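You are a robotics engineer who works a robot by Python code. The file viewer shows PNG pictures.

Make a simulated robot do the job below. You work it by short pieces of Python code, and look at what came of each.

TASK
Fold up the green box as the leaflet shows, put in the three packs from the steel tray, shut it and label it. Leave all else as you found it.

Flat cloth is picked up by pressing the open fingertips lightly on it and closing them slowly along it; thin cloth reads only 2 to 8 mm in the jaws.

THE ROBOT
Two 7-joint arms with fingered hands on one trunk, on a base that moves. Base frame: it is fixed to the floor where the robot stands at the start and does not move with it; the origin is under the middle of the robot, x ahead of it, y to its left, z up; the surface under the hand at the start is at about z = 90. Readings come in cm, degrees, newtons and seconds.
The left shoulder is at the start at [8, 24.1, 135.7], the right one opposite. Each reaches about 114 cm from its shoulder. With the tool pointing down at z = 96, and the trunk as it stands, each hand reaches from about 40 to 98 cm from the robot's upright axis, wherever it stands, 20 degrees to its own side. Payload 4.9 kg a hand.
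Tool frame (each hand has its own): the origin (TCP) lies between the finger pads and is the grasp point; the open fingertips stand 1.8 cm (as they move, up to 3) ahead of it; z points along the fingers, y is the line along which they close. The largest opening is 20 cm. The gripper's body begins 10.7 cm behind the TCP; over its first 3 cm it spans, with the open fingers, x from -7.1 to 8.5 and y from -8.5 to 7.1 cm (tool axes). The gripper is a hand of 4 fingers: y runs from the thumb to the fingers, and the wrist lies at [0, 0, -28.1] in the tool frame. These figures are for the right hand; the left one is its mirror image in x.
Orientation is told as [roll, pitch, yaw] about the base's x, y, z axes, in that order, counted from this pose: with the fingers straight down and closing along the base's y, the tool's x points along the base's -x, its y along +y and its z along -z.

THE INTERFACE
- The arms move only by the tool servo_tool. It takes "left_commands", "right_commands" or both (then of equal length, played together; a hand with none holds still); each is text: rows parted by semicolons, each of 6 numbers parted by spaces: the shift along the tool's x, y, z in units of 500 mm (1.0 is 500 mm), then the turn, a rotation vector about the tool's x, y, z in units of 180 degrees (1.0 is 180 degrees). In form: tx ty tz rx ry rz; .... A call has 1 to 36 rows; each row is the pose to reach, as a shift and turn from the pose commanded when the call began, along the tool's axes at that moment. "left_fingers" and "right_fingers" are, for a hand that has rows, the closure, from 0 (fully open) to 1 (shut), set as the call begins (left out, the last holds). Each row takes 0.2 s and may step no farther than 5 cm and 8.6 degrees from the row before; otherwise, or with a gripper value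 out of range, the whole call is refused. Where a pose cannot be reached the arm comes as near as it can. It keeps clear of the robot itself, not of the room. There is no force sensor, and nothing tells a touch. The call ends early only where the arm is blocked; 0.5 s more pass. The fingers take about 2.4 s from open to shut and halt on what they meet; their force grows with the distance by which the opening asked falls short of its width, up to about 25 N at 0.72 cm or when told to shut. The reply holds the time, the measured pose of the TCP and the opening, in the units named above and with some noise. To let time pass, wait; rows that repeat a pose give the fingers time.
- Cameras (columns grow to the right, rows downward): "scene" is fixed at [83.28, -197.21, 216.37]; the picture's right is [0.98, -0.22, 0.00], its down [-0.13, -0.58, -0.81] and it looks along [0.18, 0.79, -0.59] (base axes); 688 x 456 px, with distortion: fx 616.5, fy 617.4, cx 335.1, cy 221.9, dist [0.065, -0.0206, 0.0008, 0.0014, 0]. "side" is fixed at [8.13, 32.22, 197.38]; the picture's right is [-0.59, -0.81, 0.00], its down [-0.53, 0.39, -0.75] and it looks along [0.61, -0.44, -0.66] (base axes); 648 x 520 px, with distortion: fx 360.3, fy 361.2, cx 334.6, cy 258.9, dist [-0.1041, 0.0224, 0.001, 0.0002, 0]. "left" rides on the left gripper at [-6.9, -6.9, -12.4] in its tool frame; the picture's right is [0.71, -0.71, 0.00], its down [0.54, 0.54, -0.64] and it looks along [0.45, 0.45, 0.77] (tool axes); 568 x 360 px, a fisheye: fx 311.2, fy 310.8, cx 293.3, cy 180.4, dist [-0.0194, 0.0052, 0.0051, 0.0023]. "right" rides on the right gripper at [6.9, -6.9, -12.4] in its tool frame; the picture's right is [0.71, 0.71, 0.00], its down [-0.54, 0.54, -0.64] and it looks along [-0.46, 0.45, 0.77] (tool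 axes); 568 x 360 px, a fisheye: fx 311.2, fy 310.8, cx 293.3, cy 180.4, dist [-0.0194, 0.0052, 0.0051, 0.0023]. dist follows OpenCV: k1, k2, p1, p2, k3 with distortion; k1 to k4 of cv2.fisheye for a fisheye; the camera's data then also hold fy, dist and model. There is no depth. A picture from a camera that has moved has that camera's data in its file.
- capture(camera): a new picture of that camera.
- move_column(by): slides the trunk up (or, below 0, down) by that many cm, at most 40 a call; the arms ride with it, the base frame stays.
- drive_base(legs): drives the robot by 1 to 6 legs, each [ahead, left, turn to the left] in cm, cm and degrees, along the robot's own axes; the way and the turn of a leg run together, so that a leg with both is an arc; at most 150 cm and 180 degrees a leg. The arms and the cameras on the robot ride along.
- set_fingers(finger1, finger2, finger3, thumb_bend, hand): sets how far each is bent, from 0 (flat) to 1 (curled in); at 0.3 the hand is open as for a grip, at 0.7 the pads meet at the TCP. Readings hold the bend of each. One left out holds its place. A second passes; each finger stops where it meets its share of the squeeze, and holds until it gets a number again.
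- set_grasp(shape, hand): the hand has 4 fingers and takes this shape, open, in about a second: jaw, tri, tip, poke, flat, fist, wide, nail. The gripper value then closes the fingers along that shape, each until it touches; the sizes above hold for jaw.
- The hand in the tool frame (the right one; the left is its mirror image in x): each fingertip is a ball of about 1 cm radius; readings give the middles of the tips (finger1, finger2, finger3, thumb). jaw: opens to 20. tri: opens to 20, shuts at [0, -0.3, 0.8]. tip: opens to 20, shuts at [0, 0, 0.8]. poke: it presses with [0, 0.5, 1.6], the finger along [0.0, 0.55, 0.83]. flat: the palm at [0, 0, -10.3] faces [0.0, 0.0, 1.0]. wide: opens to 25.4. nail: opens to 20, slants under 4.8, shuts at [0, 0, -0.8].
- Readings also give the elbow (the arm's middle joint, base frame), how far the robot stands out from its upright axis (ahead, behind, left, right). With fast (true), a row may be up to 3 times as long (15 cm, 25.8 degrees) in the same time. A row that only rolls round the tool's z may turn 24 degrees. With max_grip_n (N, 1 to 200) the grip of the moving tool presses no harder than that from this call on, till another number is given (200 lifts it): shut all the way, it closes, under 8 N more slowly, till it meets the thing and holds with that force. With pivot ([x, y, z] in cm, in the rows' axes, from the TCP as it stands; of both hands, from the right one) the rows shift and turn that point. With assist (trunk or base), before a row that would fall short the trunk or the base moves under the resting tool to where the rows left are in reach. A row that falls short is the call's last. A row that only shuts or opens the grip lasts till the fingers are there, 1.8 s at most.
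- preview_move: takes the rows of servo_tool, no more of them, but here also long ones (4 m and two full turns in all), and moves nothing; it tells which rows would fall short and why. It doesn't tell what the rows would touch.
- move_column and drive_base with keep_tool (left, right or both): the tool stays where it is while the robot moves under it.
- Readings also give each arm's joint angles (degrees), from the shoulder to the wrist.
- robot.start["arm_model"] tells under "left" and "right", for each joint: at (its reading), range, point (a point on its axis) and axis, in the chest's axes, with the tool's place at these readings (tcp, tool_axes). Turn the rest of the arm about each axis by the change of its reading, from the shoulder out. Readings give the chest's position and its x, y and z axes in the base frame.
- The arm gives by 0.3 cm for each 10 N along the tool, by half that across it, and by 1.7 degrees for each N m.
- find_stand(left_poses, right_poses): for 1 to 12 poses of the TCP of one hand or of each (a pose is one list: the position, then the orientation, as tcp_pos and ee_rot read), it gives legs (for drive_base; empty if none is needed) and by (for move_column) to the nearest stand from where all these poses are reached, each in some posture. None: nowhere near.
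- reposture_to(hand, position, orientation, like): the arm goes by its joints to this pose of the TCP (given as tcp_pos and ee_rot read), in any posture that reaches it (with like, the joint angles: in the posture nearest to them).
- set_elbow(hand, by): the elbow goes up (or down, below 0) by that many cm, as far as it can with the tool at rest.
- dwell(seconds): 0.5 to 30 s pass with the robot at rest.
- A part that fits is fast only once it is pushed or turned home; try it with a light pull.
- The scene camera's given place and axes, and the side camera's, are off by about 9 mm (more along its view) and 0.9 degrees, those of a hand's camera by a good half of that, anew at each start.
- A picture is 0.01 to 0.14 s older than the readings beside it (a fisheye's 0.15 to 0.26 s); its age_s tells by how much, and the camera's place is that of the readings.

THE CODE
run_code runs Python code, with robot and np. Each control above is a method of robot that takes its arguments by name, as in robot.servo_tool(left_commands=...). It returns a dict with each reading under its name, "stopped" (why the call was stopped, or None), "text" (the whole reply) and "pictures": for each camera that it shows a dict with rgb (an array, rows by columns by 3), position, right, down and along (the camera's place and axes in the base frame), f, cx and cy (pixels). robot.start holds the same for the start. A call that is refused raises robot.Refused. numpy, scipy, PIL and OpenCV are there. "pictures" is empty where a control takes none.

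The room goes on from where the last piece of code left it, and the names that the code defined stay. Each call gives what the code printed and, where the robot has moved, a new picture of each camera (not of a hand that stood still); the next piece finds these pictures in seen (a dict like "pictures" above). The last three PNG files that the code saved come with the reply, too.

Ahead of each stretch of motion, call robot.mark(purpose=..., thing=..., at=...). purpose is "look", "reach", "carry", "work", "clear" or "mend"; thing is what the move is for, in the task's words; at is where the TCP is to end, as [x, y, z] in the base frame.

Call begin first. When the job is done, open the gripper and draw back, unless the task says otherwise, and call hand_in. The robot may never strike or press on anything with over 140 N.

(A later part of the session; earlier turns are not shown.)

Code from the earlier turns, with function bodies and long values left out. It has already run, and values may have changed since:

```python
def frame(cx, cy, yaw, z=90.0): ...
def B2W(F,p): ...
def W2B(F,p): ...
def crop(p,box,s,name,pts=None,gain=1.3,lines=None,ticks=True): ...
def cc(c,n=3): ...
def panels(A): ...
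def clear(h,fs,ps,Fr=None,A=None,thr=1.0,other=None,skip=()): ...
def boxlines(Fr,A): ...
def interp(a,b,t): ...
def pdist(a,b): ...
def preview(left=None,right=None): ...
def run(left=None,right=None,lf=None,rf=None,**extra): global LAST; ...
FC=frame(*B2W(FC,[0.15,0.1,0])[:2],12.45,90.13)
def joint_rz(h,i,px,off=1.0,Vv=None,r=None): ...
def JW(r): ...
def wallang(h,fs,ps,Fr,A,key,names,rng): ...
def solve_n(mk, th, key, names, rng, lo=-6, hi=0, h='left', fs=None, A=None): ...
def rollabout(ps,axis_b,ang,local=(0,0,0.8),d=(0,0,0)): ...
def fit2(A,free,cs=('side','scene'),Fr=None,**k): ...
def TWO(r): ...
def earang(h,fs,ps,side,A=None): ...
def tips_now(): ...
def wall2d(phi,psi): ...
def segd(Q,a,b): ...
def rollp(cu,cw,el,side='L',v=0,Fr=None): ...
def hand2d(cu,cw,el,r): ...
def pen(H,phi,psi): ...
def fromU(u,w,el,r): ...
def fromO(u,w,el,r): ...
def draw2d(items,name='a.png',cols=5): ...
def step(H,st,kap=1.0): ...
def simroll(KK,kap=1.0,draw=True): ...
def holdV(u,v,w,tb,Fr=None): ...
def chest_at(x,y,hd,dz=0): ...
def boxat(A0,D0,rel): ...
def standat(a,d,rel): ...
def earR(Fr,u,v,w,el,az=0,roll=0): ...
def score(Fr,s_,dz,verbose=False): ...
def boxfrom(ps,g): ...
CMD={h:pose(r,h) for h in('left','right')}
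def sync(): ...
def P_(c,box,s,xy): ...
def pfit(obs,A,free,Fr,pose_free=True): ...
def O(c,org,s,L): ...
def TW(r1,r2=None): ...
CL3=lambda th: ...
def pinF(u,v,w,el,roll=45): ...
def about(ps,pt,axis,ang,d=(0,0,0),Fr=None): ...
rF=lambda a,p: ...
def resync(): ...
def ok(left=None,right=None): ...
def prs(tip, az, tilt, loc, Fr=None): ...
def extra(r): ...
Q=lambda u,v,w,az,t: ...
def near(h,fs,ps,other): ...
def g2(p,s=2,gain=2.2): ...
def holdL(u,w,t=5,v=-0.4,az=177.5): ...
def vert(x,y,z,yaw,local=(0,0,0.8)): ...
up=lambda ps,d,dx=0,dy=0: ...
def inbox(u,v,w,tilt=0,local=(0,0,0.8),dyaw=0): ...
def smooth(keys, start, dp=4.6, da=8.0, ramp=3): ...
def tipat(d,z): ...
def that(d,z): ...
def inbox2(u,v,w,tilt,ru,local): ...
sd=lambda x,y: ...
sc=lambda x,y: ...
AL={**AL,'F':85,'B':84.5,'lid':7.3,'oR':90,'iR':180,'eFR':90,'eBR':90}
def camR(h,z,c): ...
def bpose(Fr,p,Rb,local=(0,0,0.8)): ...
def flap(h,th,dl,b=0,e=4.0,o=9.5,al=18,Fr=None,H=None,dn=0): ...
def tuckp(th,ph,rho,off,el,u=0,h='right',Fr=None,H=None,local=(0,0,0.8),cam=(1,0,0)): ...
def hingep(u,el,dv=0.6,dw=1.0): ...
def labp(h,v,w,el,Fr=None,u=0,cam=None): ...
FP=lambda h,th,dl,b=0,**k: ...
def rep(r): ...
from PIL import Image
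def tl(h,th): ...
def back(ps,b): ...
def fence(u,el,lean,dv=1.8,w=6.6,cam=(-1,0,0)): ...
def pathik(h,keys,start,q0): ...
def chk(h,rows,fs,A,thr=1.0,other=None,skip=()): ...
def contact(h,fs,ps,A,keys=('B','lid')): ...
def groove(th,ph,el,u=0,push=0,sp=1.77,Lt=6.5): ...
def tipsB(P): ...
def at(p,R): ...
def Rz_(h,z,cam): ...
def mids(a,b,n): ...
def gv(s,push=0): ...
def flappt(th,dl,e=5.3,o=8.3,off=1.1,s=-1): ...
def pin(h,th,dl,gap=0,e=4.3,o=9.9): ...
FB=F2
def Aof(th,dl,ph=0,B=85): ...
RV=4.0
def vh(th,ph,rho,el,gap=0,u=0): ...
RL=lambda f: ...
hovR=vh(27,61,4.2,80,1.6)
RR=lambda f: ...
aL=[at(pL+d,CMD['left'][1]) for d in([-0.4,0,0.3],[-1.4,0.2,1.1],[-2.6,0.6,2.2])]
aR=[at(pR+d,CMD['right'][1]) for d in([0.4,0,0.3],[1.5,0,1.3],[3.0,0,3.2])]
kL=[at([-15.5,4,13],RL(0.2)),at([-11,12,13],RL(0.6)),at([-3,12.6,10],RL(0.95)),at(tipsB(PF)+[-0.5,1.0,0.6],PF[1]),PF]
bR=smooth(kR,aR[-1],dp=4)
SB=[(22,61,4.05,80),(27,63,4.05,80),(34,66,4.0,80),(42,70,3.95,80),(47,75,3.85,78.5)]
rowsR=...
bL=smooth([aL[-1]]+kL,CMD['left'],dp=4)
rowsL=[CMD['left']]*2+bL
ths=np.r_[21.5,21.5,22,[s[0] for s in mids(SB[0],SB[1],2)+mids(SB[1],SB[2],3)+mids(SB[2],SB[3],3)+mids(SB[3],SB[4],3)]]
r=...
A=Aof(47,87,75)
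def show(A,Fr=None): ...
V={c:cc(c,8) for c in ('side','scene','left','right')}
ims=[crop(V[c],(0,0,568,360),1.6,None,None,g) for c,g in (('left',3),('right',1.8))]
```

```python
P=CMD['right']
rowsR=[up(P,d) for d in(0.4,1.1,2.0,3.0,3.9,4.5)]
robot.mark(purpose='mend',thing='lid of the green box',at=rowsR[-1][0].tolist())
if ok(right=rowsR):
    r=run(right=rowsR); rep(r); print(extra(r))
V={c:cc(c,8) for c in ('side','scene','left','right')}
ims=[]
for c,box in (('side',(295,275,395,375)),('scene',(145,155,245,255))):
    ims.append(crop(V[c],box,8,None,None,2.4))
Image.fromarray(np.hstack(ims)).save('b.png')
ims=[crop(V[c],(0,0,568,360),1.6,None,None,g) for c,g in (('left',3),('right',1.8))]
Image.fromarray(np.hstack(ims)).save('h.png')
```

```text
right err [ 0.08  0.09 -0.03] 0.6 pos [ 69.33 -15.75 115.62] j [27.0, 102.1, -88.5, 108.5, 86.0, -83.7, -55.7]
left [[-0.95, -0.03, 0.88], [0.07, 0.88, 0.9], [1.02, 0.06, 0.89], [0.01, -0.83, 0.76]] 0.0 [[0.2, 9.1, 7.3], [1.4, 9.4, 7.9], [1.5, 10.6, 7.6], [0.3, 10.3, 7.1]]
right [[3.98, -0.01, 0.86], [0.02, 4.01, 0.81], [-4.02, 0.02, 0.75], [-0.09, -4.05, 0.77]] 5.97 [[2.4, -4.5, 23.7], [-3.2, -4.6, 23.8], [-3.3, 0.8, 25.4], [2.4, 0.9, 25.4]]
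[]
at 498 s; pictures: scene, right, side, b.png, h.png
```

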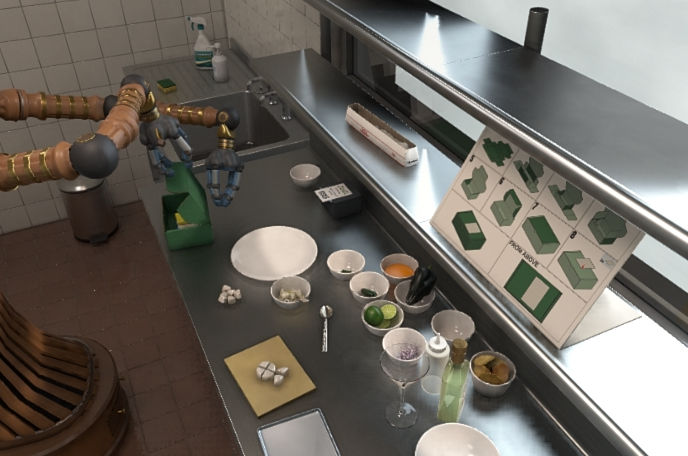

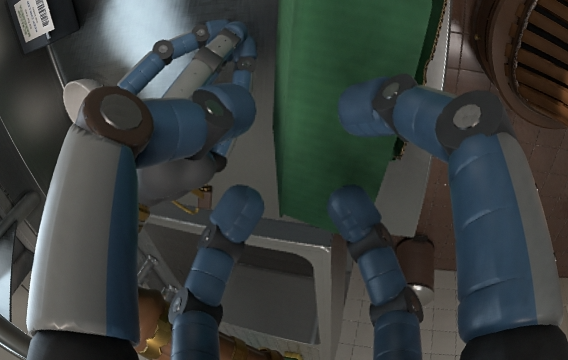

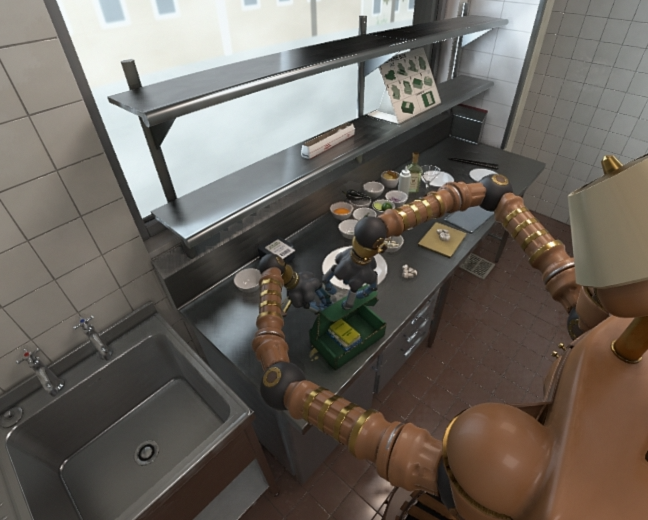

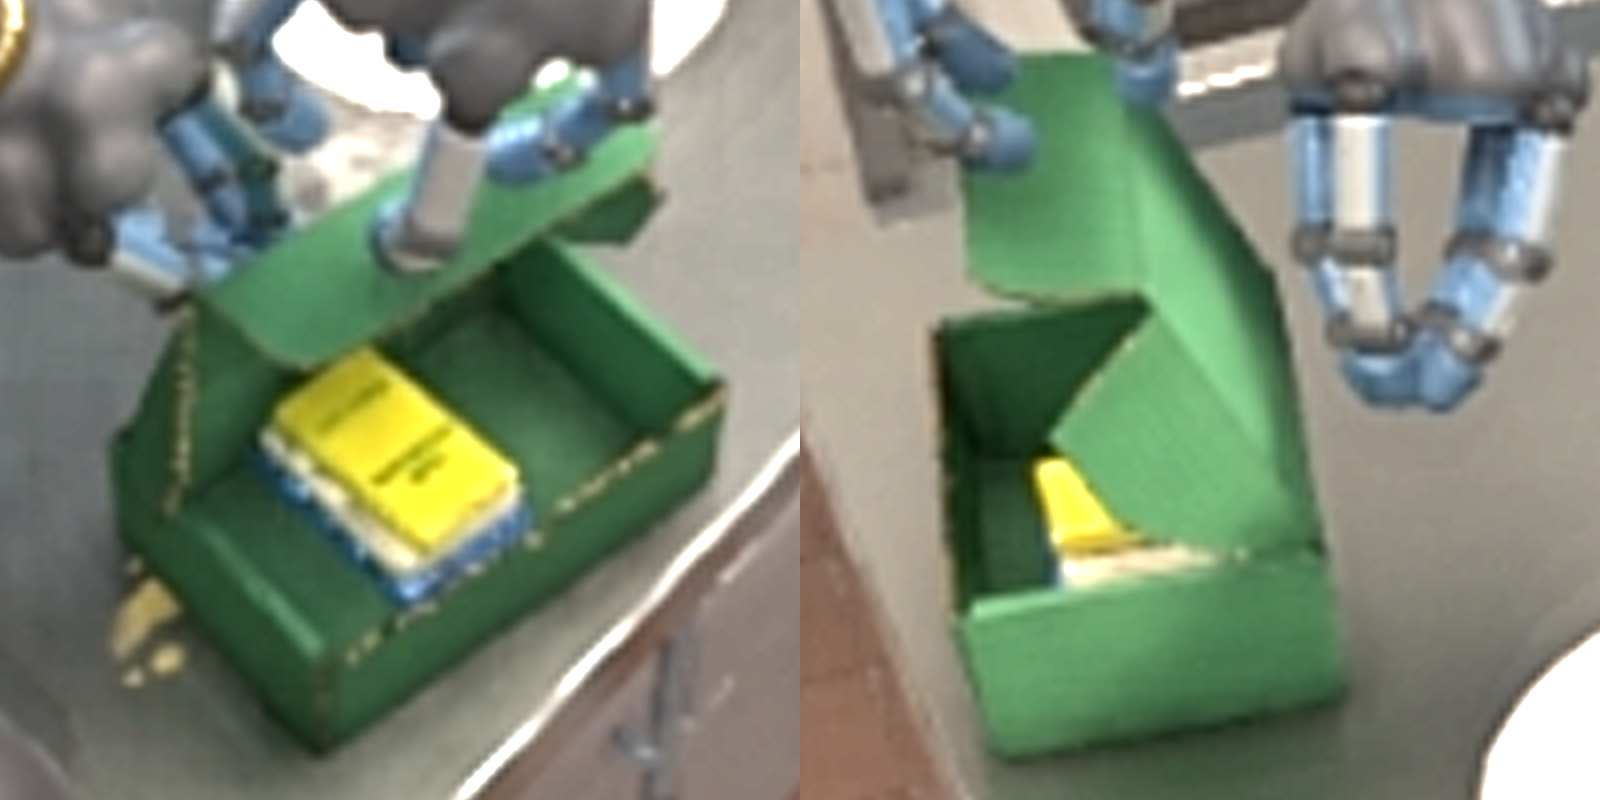

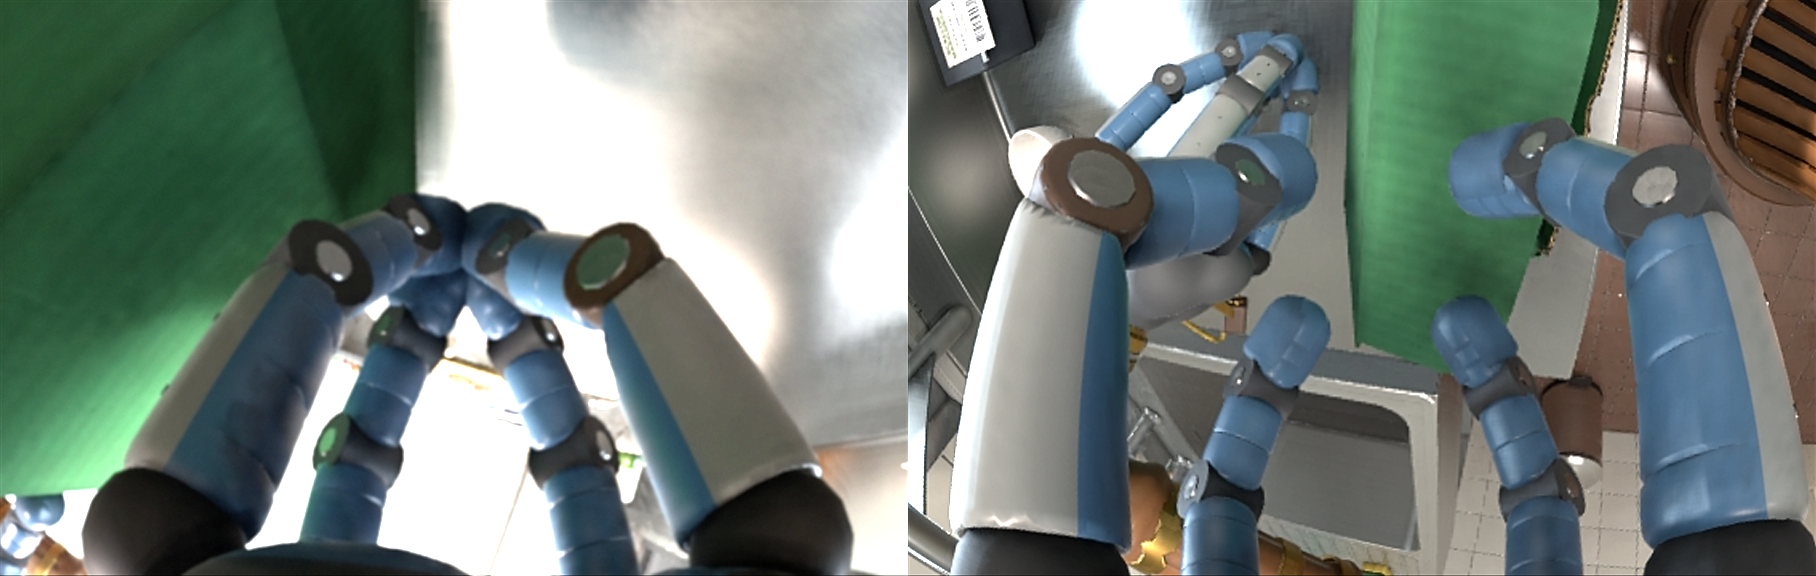

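```python
obs=O('side',(295,275),8,[((322,755),('F',0)),((330,668),('F',3)),((727,385),('F',2)),((715,470),('F',1)),((110,440),('B',3)),((197,290),('lid',3)),((165,520),('dL',3)),((664,197),('dR',5)),((630,243),('dR',3))])+O('scene',(145,155),8,[((195,760),('base',1)),((548,698),('base',2)),((525,552),('B',2)),((155,620),('F',2)),((130,328),('F',3)),((472,272),('B',3)),((345,298),('lid',2)),((250,440),('dR',5))])
obs+=O('right',(0,0),1.6,[((449,345),('lid',3)),((645,232),('F',3))])
F2,A2=pfit(obs,dict(Aof(20,55,62,85),dR=62),['F','B','lid','dL','dR'],frame(68.8,-16.5,1,FB['o'][2]))
print(W2B(FB,F2['o']),F2['yaw'],'theta',A2['B']+A2['lid']-90)
F3,A3=fit2(A2,['lid','tk','dL','dR','B','F'],Fr=F2,rngs=(3,2,2))
show(A2,F2)
print(W2B(FC,B2W(F2,panels(A2)['base'])))
```

```text
[ 69.11 -16.74   2.53] {'F': np.float64(86.1), 'B': np.float64(88.5), 'lid': np.float64(23.3), 'dL': np.float64(56.6), 'dR': np.float64(80.2)}
[[0.41, -0.21], [0.31, -0.32], [0.08, -0.08], [-0.36, 0.38], [0.36, -0.43], [-0.11, 0.24], [0.0, -0.09], [0.03, -0.14], [-0.13, -0.09], [0.11, -0.14], [-0.14, -0.13], [-0.0, -0.02], [-0.1, -0.19], [-0.08, -0.07], [-0.01, -0.0], [0.08, 0.07], [-0.19, -0.08], [0.19, -0.03], [-0.28, 1.62]]
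[ 0.55 -2.44  0.  ] 2.531157911630125 theta 21.76559717615345
fit [277, 365] med 0.45 [ 69.12 -16.57   2.46] {'lid': np.float64(22.5), 'tk': np.float64(61.0), 'dL': np.float64(31.3), 'dR': np.float64(77.5), 'B': np.float64(88.8), 'F': np.float64(86.8)}
[[21.87  5.45  0.17]
 [43.84  1.61  0.17]
 [46.28 15.6   0.17]
 [24.32 19.44  0.17]]
at 498 s; pictures: a.png, h.png
```

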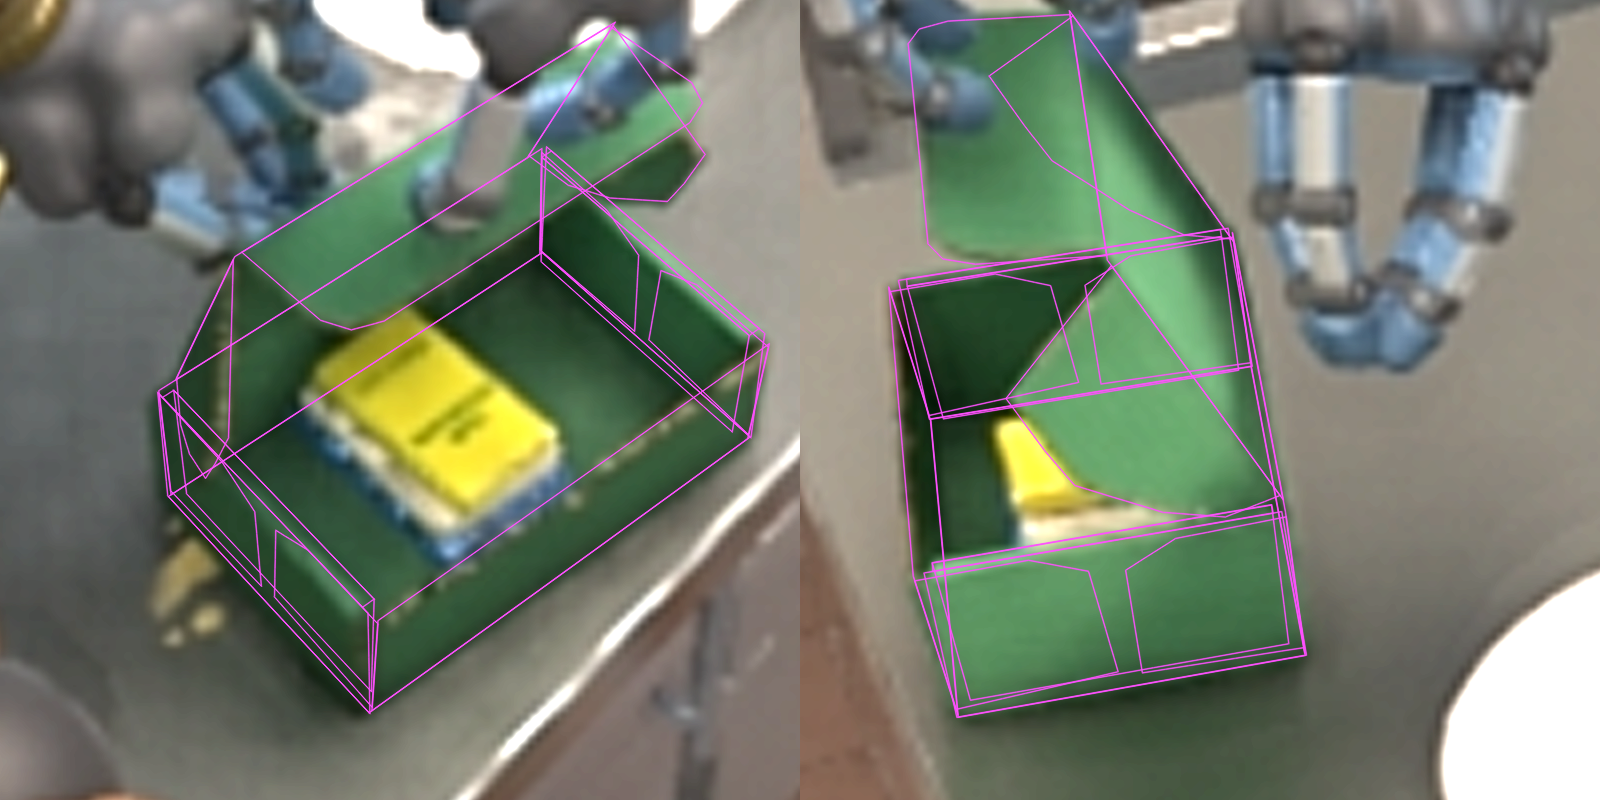

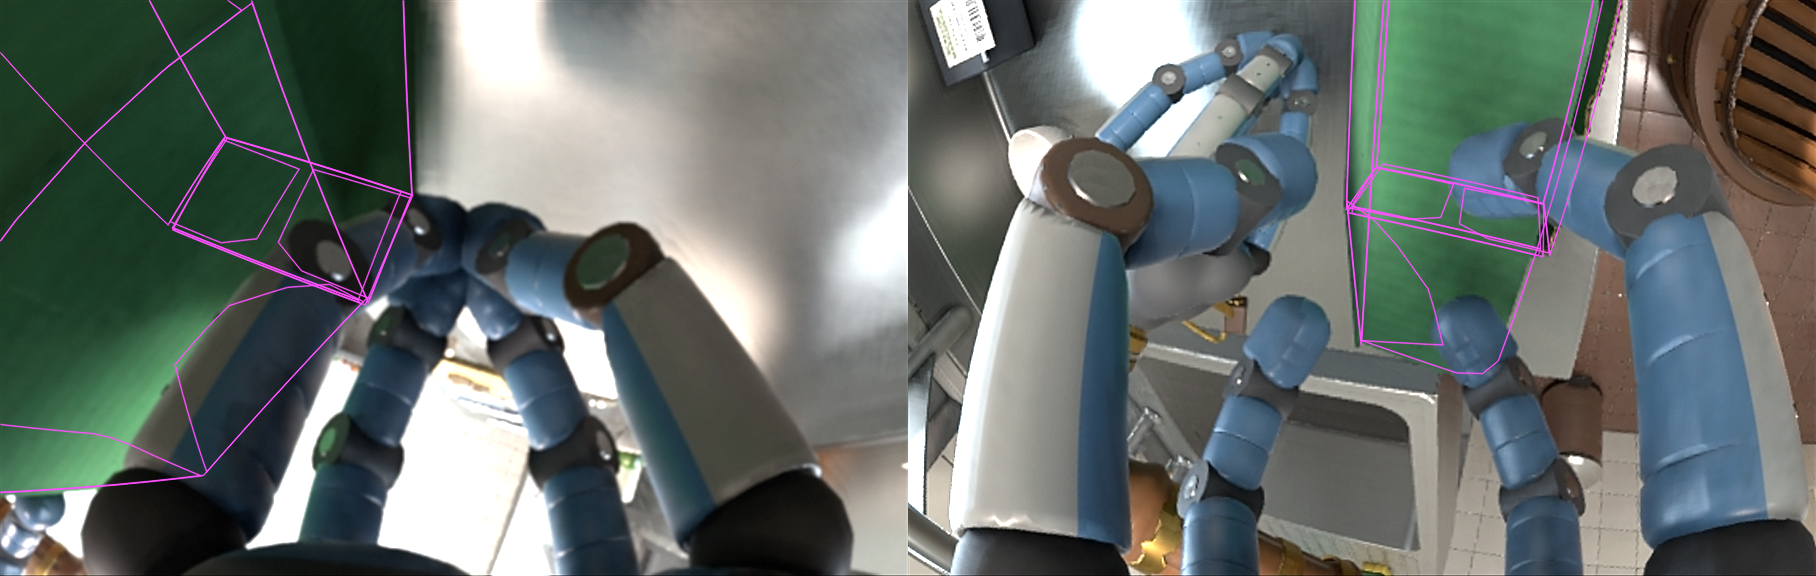

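```python
FB=frame(69.12,-16.66,2.5,FB['o'][2]); AL['F']=86.3; AL['B']=88; HG=np.array([0,7.4,7.29])
def Aof(th,dl,ph=0,B=87.6,dr=None): return {**AL,'B':B,'lid':th+90-B,'dL':dl,'dR':dl if dr is None else dr,'tk':ph}
A=Aof(21.5,55,61,dr=79)
RC=4.5
def cg(h,th,Uo,gap=0,o=9.0,el=35):
    s=1 if h=='right' else -1; t,e=np.radians([th,el]); U=np.array([1.,0,0])
    oh=np.array([0,-np.sin(t),np.cos(t)]); n=np.array([0,-np.cos(t),-np.sin(t)])
    z=-s*np.cos(e)*U-np.sin(e)*oh; P=-s*np.sin(e)*U+np.cos(e)*oh
    return bpose(FB,HG+s*Uo*U+o*oh-(1.1+gap)*n,camR(h,z,n-P))
fsC=[JW(RC)]*4
for th,Uo,g,dl in[(21.5,15.6,.7,55),(21.5,13.6,.7,55),(20,11.0,.3,93),(35,11.0,0,93),(50,11,0,93),(58,11,0,93),(61,11,0,93)]:
    print(th,Uo,[clear(h,fsC,cg(h,th,Uo,g),FB,Aof(th,dl,61),thr=1.0) for h in('left','right')])
hovL=cg('left',21.5,15.4,0.7); hovR=cg('right',21.5,13.8,0.7)
pL=tipsB(CMD['left']); pR=tipsB(CMD['right']); print(pL,pR,tipsB(hovL),tipsB(hovR),pdist(CMD['left'],hovL),pdist(CMD['right'],hovR))
RL=lambda f: interp(CMD['left'],hovL,f)[1]; RR=lambda f: interp(CMD['right'],hovR,f)[1]
kL=[at(pL+[-2.5,2,2.5],RL(0.1)),at([-11,14,15],RL(0.55)),at([-17,9,17],RL(0.92)),hovL]
kR=[at([6,3.5,27],RR(0.3)),at([14.5,6.5,23],RR(0.8)),at([15.6,6.3,18],RR(0.98)),hovR]
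rowsL=smooth(kL,CMD['left'],dp=4); rowsR=smooth(kR,CMD['right'],dp=4)
print(len(rowsL),len(rowsR))
print(chk('left',rowsL,fsC,A,1.2,other=('right',fsC,rowsR))); print(chk('right',rowsR,fsC,A,1.2))
print(preview(left=rowsL,right=rowsR)[:400])
print(preview(left=kL+[cg('left',t,11) for t in(21,30,40,50,58)],right=kR+[cg('right',t,11) for t in(21,30,40,50,58)])[:400])
```

```text
21.5 15.6 [{}, {}]
21.5 13.6 [{'lid': (0.92, 'f1d'), 'dL': (0.21, 'f0d')}, {'lid': (0.92, 'f1d'), 'dR': (0.21, 'f0d')}]
20 11.0 [{'lid': (0.29, 'f1d'), 'dL': (-0.04, 'f0d'), 'tk': (0.3, 'f1d')}, {'lid': (0.29, 'f1d'), 'dR': (-0.04, 'f0d'), 'tk': (0.3, 'f1d')}]
35 11.0 [{'lid': (-0.01, 'f1d'), 'dL': (-0.02, 'f0d'), 'tk': (-0.0, 'f1d')}, {'lid': (-0.01, 'f1d'), 'dR': (-0.02, 'f0d'), 'tk': (-0.0, 'f1d')}]
50 11 [{'lid': (-0.01, 'f1d'), 'dL': (-0.02, 'f0d'), 'tk': (-0.0, 'f1d')}, {'lid': (-0.01, 'f1d'), 'dR': (-0.02, 'f0d'), 'tk': (-0.0, 'f1d')}]
58 11 [{'lid': (-0.01, 'f1d'), 'dL': (-0.02, 'f0d'), 'tk': (-0.0, 'f1d'), 'oL': (0.59, 'f0d'), 'sL': (0.59, 'f0d'), 'iL': (0.68, 'f0d')}, {'lid': (-0.01, 'f1d'), 'dR': (-0.02, 'f0d'), 'tk': (-0.0, 'f1d'), 'oR': (0.59, 'f0d'), 'sR': (0.59, 'f0d'), 'iR': (0.68, 'f0d')}]
61 11 [{'eFL': (0.57, 'f0d'), 'lid': (-0.01, 'f1d'), 'dL': (-0.02, 'f0d'), 'tk': (-0.0, 'f1d'), 'oL': (0.08, 'f0d'), 'sL': (0.08, 'f0d'), 'iL': (0.21, 'f0d')}, {'eFR': (0.57, 'f0d'), 'lid': (-0.01, 'f1d'), 'dR': (-0.02, 'f0d'), 'tk': (-0.0, 'f1d'), 'oR': (0.08, 'f0d'), 'sR': (0.08, 'f0d'), 'iR': (0.21, 'f0d')}]
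[-0.55 12.24  7.54] [-0.84  0.39 24.58] [-15.4    5.78  16.32] [13.8   5.78 16.32] (np.float64(18.633033673723585), np.float64(37.56602958497202)) (np.float64(18.34970370233621), np.float64(69.02442724049341))
9 12
[(0, {'B': (0.85, 'f0d'), 'lid': (0.85, 'f0d')})]
[(11, {'lid': (1.01, 'f1d'), 'dR': (1.01, 'f1d')})]
every row is in reach
left fingertips at the last pose, as now bent (base frame): [[73.3, -1.3, 106.1], [74.0, -1.8, 107.2], [75.2, -1.2, 106.9], [74.4, -0.7, 105.9]]
right fingertips at the last pose, as now bent (base frame): [[71.8, -30.3, 105.2], [74.3, -27.8, 109.7], [79.3, -29.9, 108.1], [76.9, -32.4, 103.6]]
every row is in reach
left fingertips at the last pose, as now bent (base frame): [[68.5, -5.9, 102.3], [68.4, -6.4, 103.5], [69.6, -5.8, 104.0], [69.5, -5.3, 102.8]]
right fingertips at the last pose, as now bent (base frame): [[67.9, -27.7, 100.0], [67.1, -25.4, 105.1], [72.1, -27.5, 106.7], [72.9, -29.8, 101.6]]
at 498 s; pictures: scene, side
```

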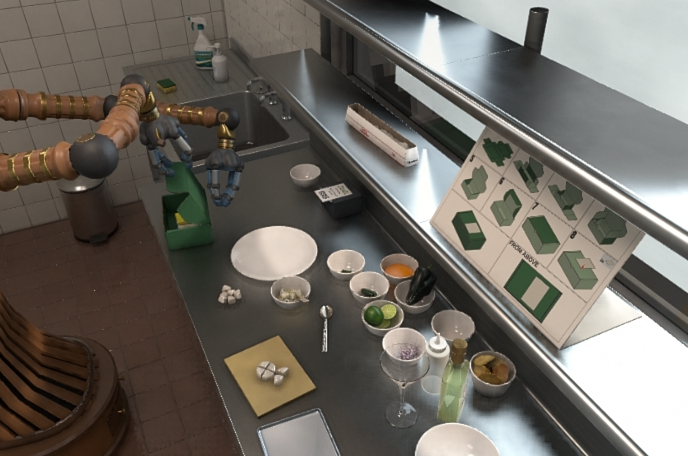

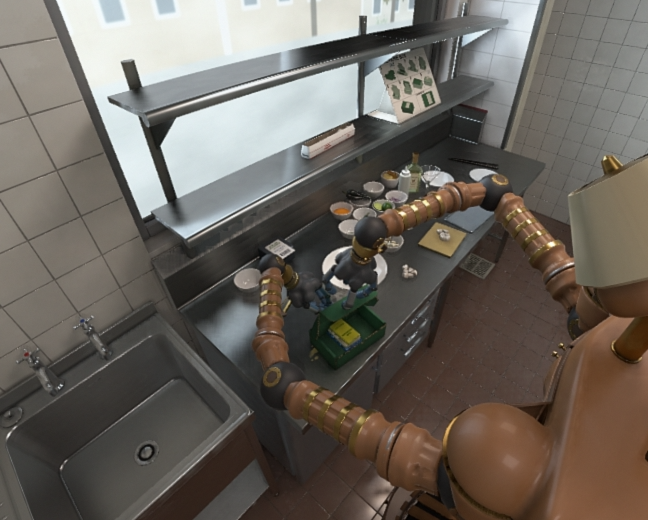

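```python
cg.__defaults__=(0,8.7,35)
hovL=cg('left',21.5,15.3,0.7); hovR=cg('right',21.5,13.6,0.7); kL[-1]=hovL; kR[-1]=hovR
rowsL=smooth(kL,CMD['left'],dp=4); rowsR=smooth(kR,CMD['right'],dp=4)
robot.mark(purpose='mend',thing='dust flaps of the green box lid',at=hovR[0].tolist())
if ok(left=rowsL,right=rowsR):
    r=run(left=rowsL,right=rowsR,lf=0.65,rf=0.65); rep(r); print(extra(r))
V={c:cc(c,5) for c in ('side','scene','left','right')}
show(A)
```

```text
left err [0.   0.01 0.1 ] 0.2 pos [ 74.14  -0.46 106.87] j [58.6, 53.8, -70.0, 99.2, 97.1, -71.6, -74.1]
right err [0.1  0.11 0.07] 0.9 pos [ 75.55 -30.54 106.84] j [61.3, 62.7, -80.7, 101.4, 103.1, -60.2, -72.2]
left [[-4.36, -0.01, 0.85], [-0.02, 4.48, 0.73], [4.54, 0.04, 0.79], [-0.01, -4.5, 0.84]] 7.12 [[-15.3, 1.8, 14.5], [-12.8, 4.5, 19.6], [-15.3, 10.1, 17.8], [-17.9, 7.2, 12.7]]
right [[4.52, 0.02, 0.97], [0.04, 4.5, 0.74], [-4.45, 0.0, 0.83], [0.01, -4.52, 0.84]] 6.93 [[13.4, 1.8, 14.4], [10.9, 4.6, 19.5], [13.4, 10.1, 17.7], [16.1, 7.3, 12.7]]
[]
at 501 s; pictures: scene, right, left, side, a.png, h.png
```

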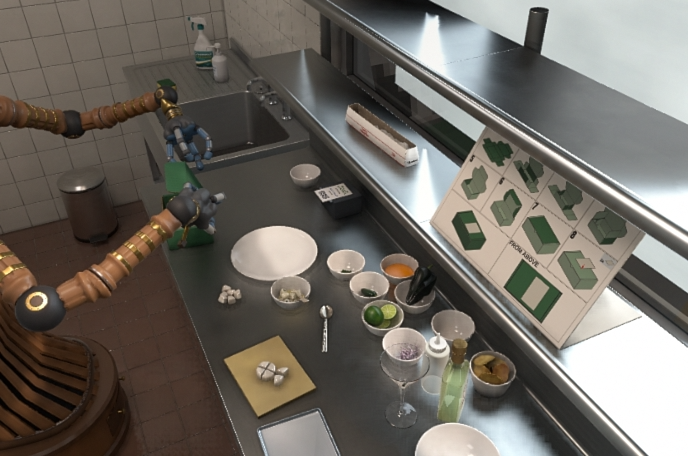

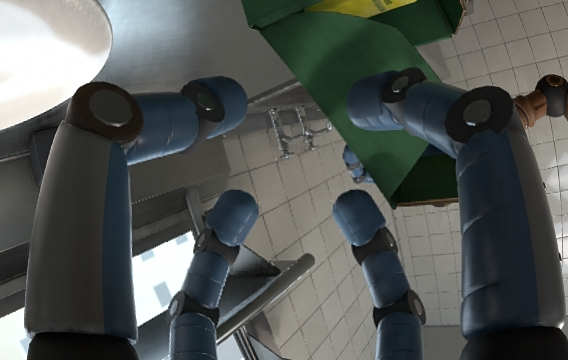

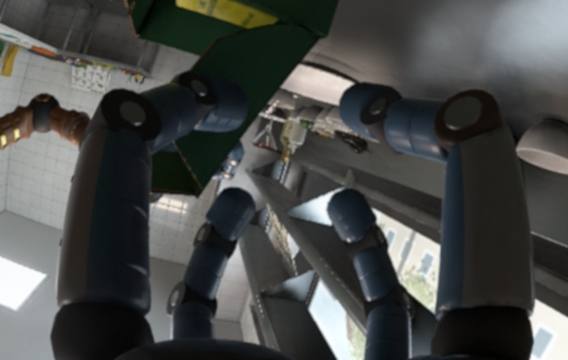

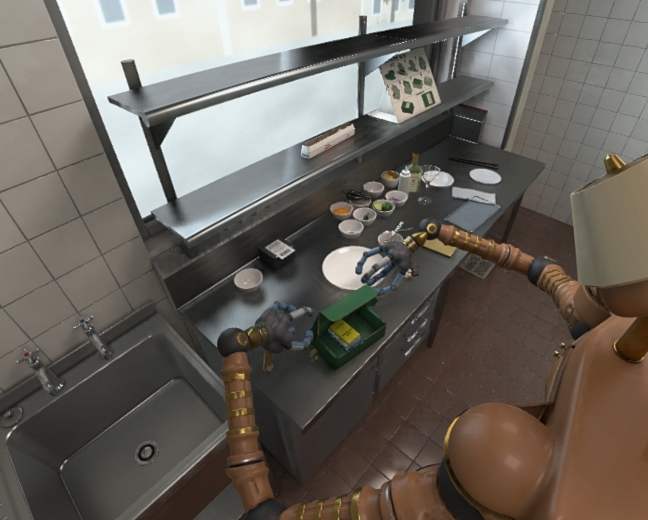

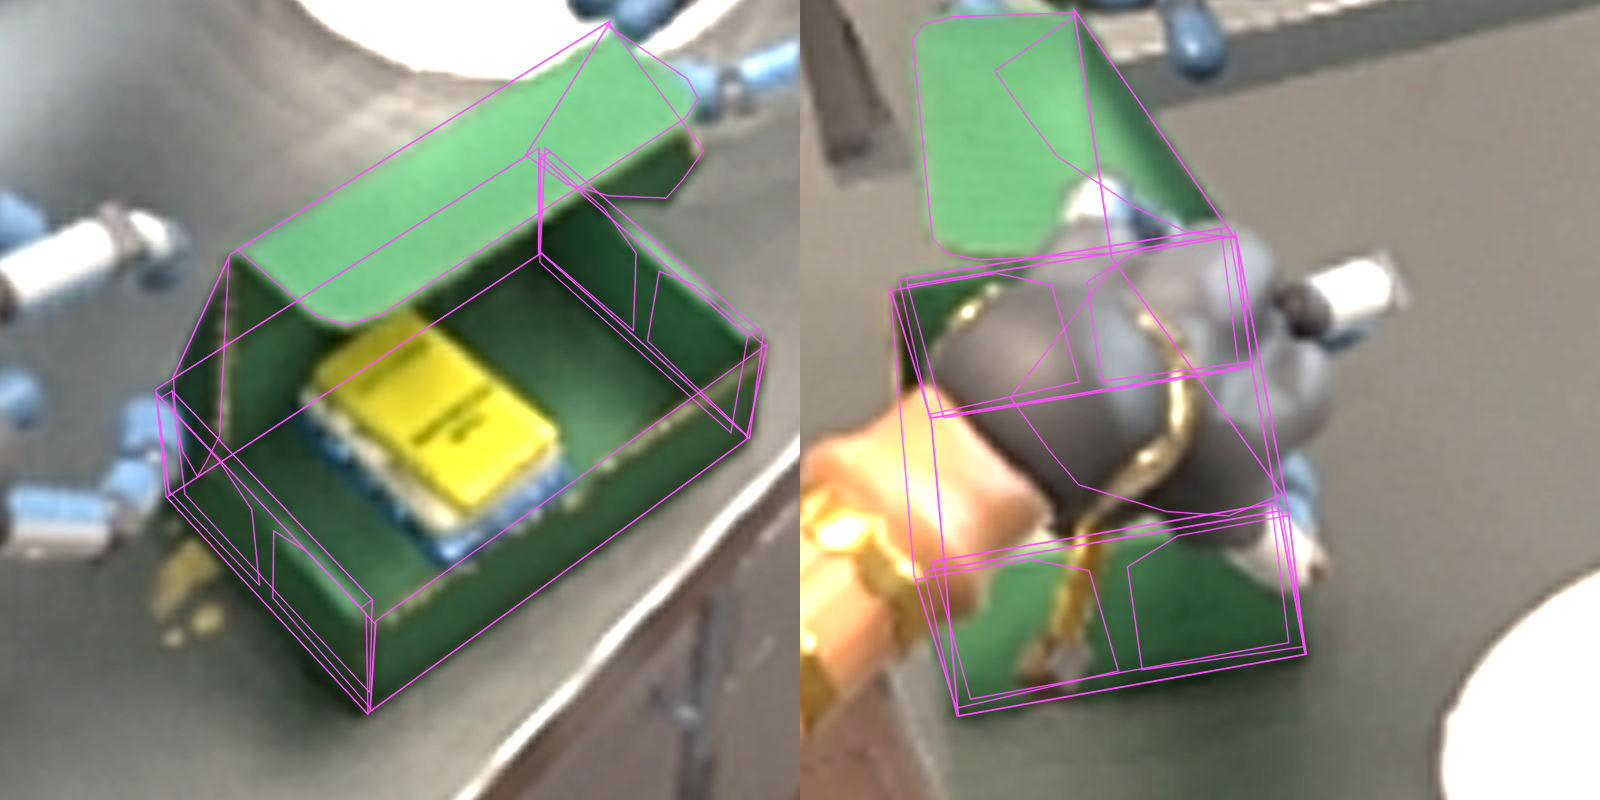

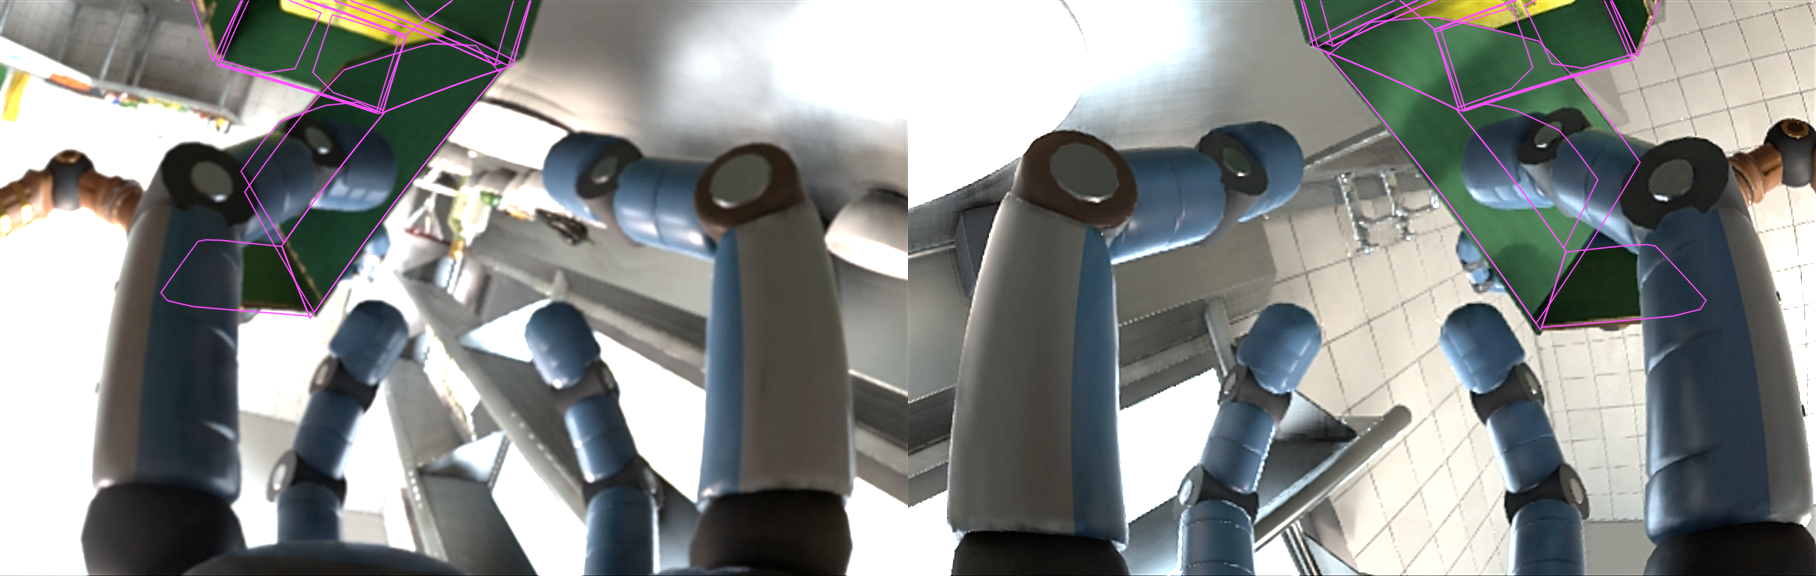

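```python
UL=[14.8,14.0,13.3,12.7,12.2,11.7,11.3,11.0,10.9]; UR=[13.5,13.2,12.8,12.4,12.05,11.65,11.3,11.0,10.9]
rowsL=[cg('left',21.5,u,0.65) for u in UL]; rowsR=[cg('right',21.5,u,0.65) for u in UR]
robot.mark(purpose='mend',thing='dust flaps of the green box lid',at=rowsR[-1][0].tolist())
if ok(left=rowsL,right=rowsR):
    r=run(left=rowsL,right=rowsR); rep(r); print(extra(r))
V={c:cc(c,5) for c in ('side','scene','left','right')}
A=Aof(21.5,95,61); show(A)
ims=[crop(V['left'],(120,0,360,120),3.5,None,None,3),crop(V['right'],(230,0,470,120),3.5,None,None,3)]
Image.fromarray(np.hstack(ims)).save('b.png')
```

```text
left err [-0.03 -0.05 -0.2 ] 0.5 pos [ 74.25  -4.92 106.55] j [55.7, 53.6, -71.1, 100.9, 94.3, -68.8, -70.3]
right err [ 0.01 -0.11 -0.04] 1.0 pos [ 75.3  -28.07 106.71] j [59.4, 62.4, -81.0, 102.3, 100.9, -58.7, -69.6]
left [[-4.36, -0.01, 0.85], [-0.02, 4.48, 0.73], [4.54, 0.04, 0.79], [-0.01, -4.5, 0.84]] 7.13 [[-10.8, 1.8, 14.2], [-8.3, 4.4, 19.2], [-10.8, 10.0, 17.5], [-13.4, 7.2, 12.4]]
right [[4.48, -0.09, 0.85], [0.04, 4.5, 0.74], [-4.45, 0.0, 0.83], [0.01, -4.52, 0.84]] 6.99 [[11.1, 1.7, 14.3], [8.4, 4.4, 19.4], [10.9, 10.0, 17.6], [13.6, 7.2, 12.5]]
[]
at 504 s; pictures: scene, right, left, side, a.png, h.png, b.png
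```

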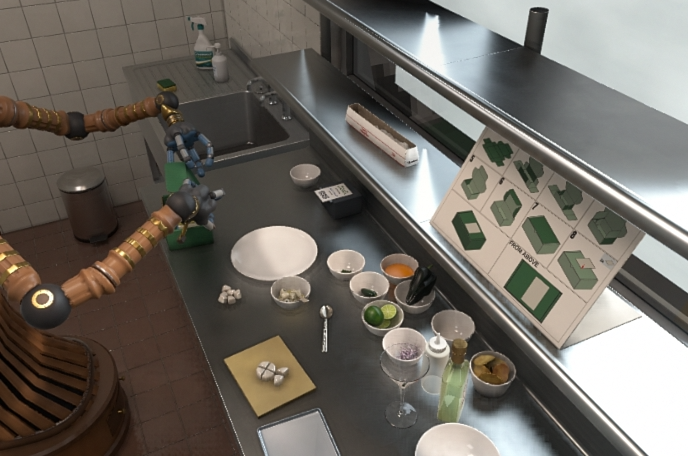

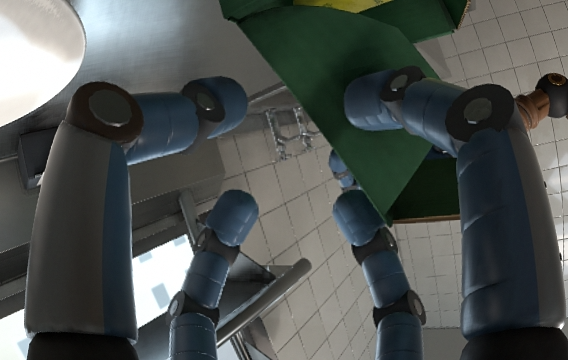

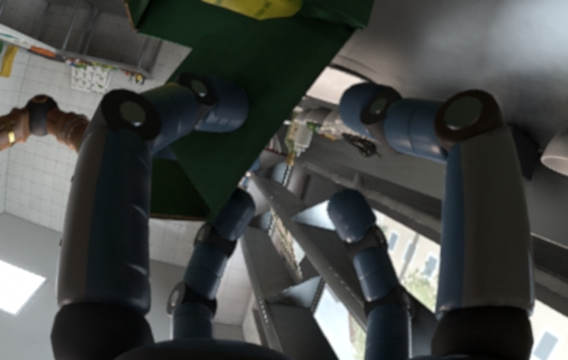

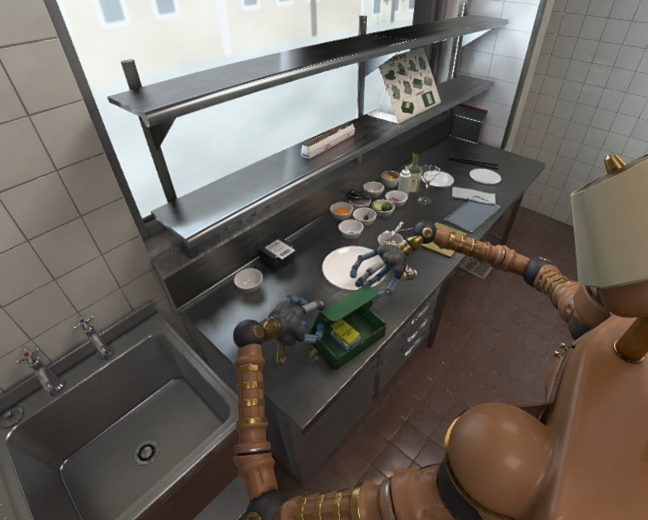

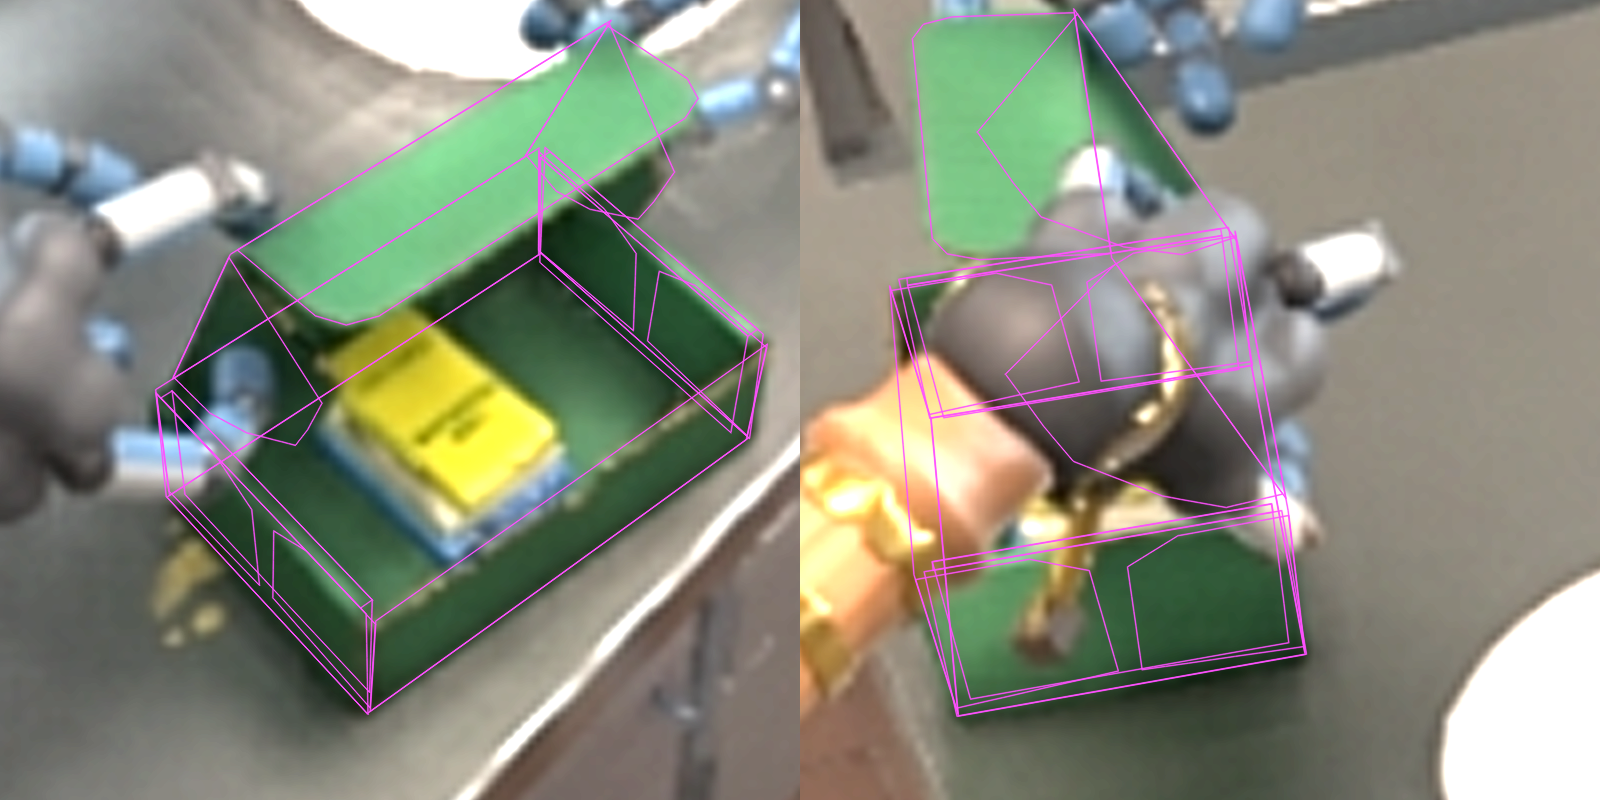

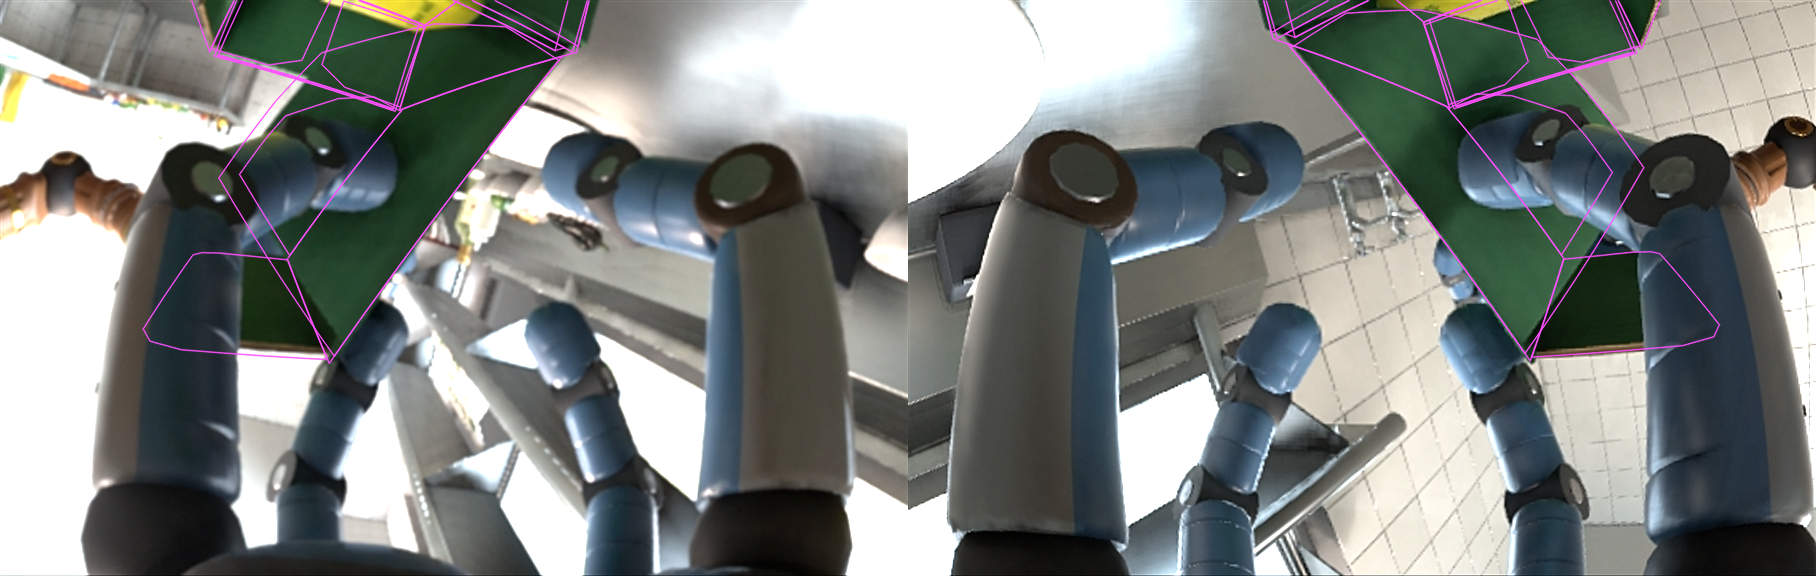

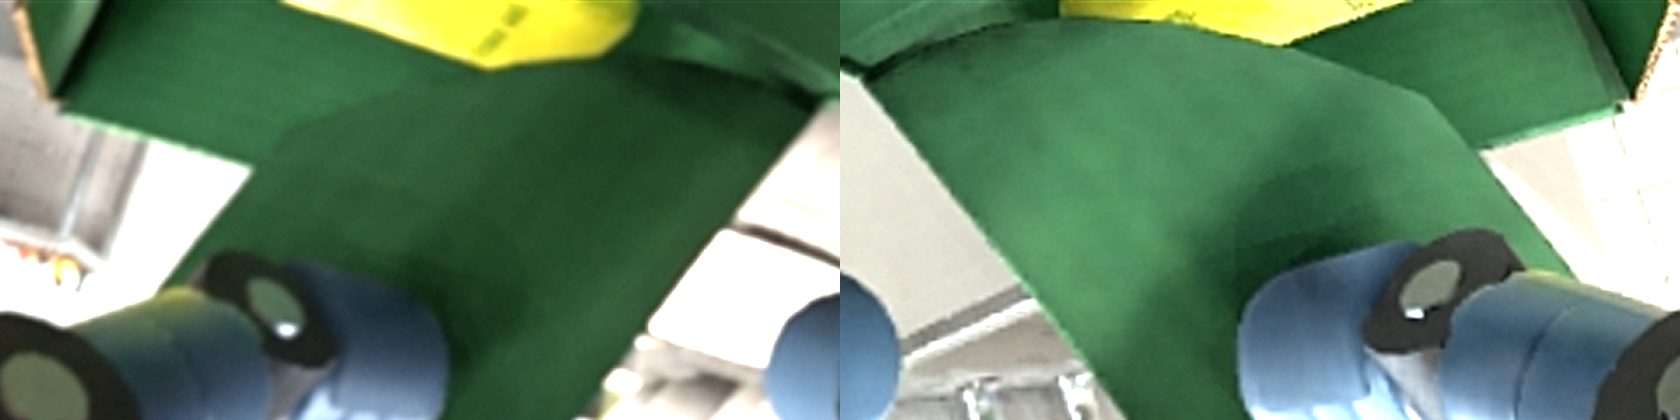

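```python
st=[(22.5,0.3),(25,0.0),(29,0),(32,0),(34,0)]
Ls={h:[cg(h,t,11.05,g) for t,g in st] for h in('left','right')}
robot.mark(purpose='work',thing='lid of the green box',at=cg('right',58,11.05)[0].tolist())
if ok(left=Ls['left'],right=Ls['right']):
    r=run(left=Ls['left'],right=Ls['right']); rep(r); print(extra(r))
V={c:cc(c,4) for c in ('side','scene','left','right')}
A=Aof(34,95,61); show(A)
```

```text
left err [-0.01 -0.05  0.09] 0.4 pos [ 71.79  -4.88 105.89] j [62.8, 47.5, -74.7, 109.3, 87.7, -63.9, -78.2]
right err [0.06 0.04 0.03] 0.9 pos [ 72.88 -28.18 105.83] j [66.3, 57.5, -84.7, 110.9, 92.7, -52.5, -75.4]
left [[-4.49, -0.03, 0.76], [-0.02, 4.48, 0.73], [4.54, 0.04, 0.79], [-0.01, -4.5, 0.84]] 7.15 [[-11.1, -0.3, 12.7], [-8.5, 1.3, 18.3], [-11.0, 7.2, 17.8], [-13.6, 5.5, 12.1]]
right [[4.52, -0.02, 0.79], [0.04, 4.5, 0.74], [-4.45, 0.0, 0.83], [0.01, -4.52, 0.84]] 6.96 [[11.1, -0.3, 12.6], [8.5, 1.4, 18.2], [11.0, 7.2, 17.6], [13.6, 5.6, 12.1]]
[]
at 506 s; pictures: scene, right, left, side, a.png, h.png
```

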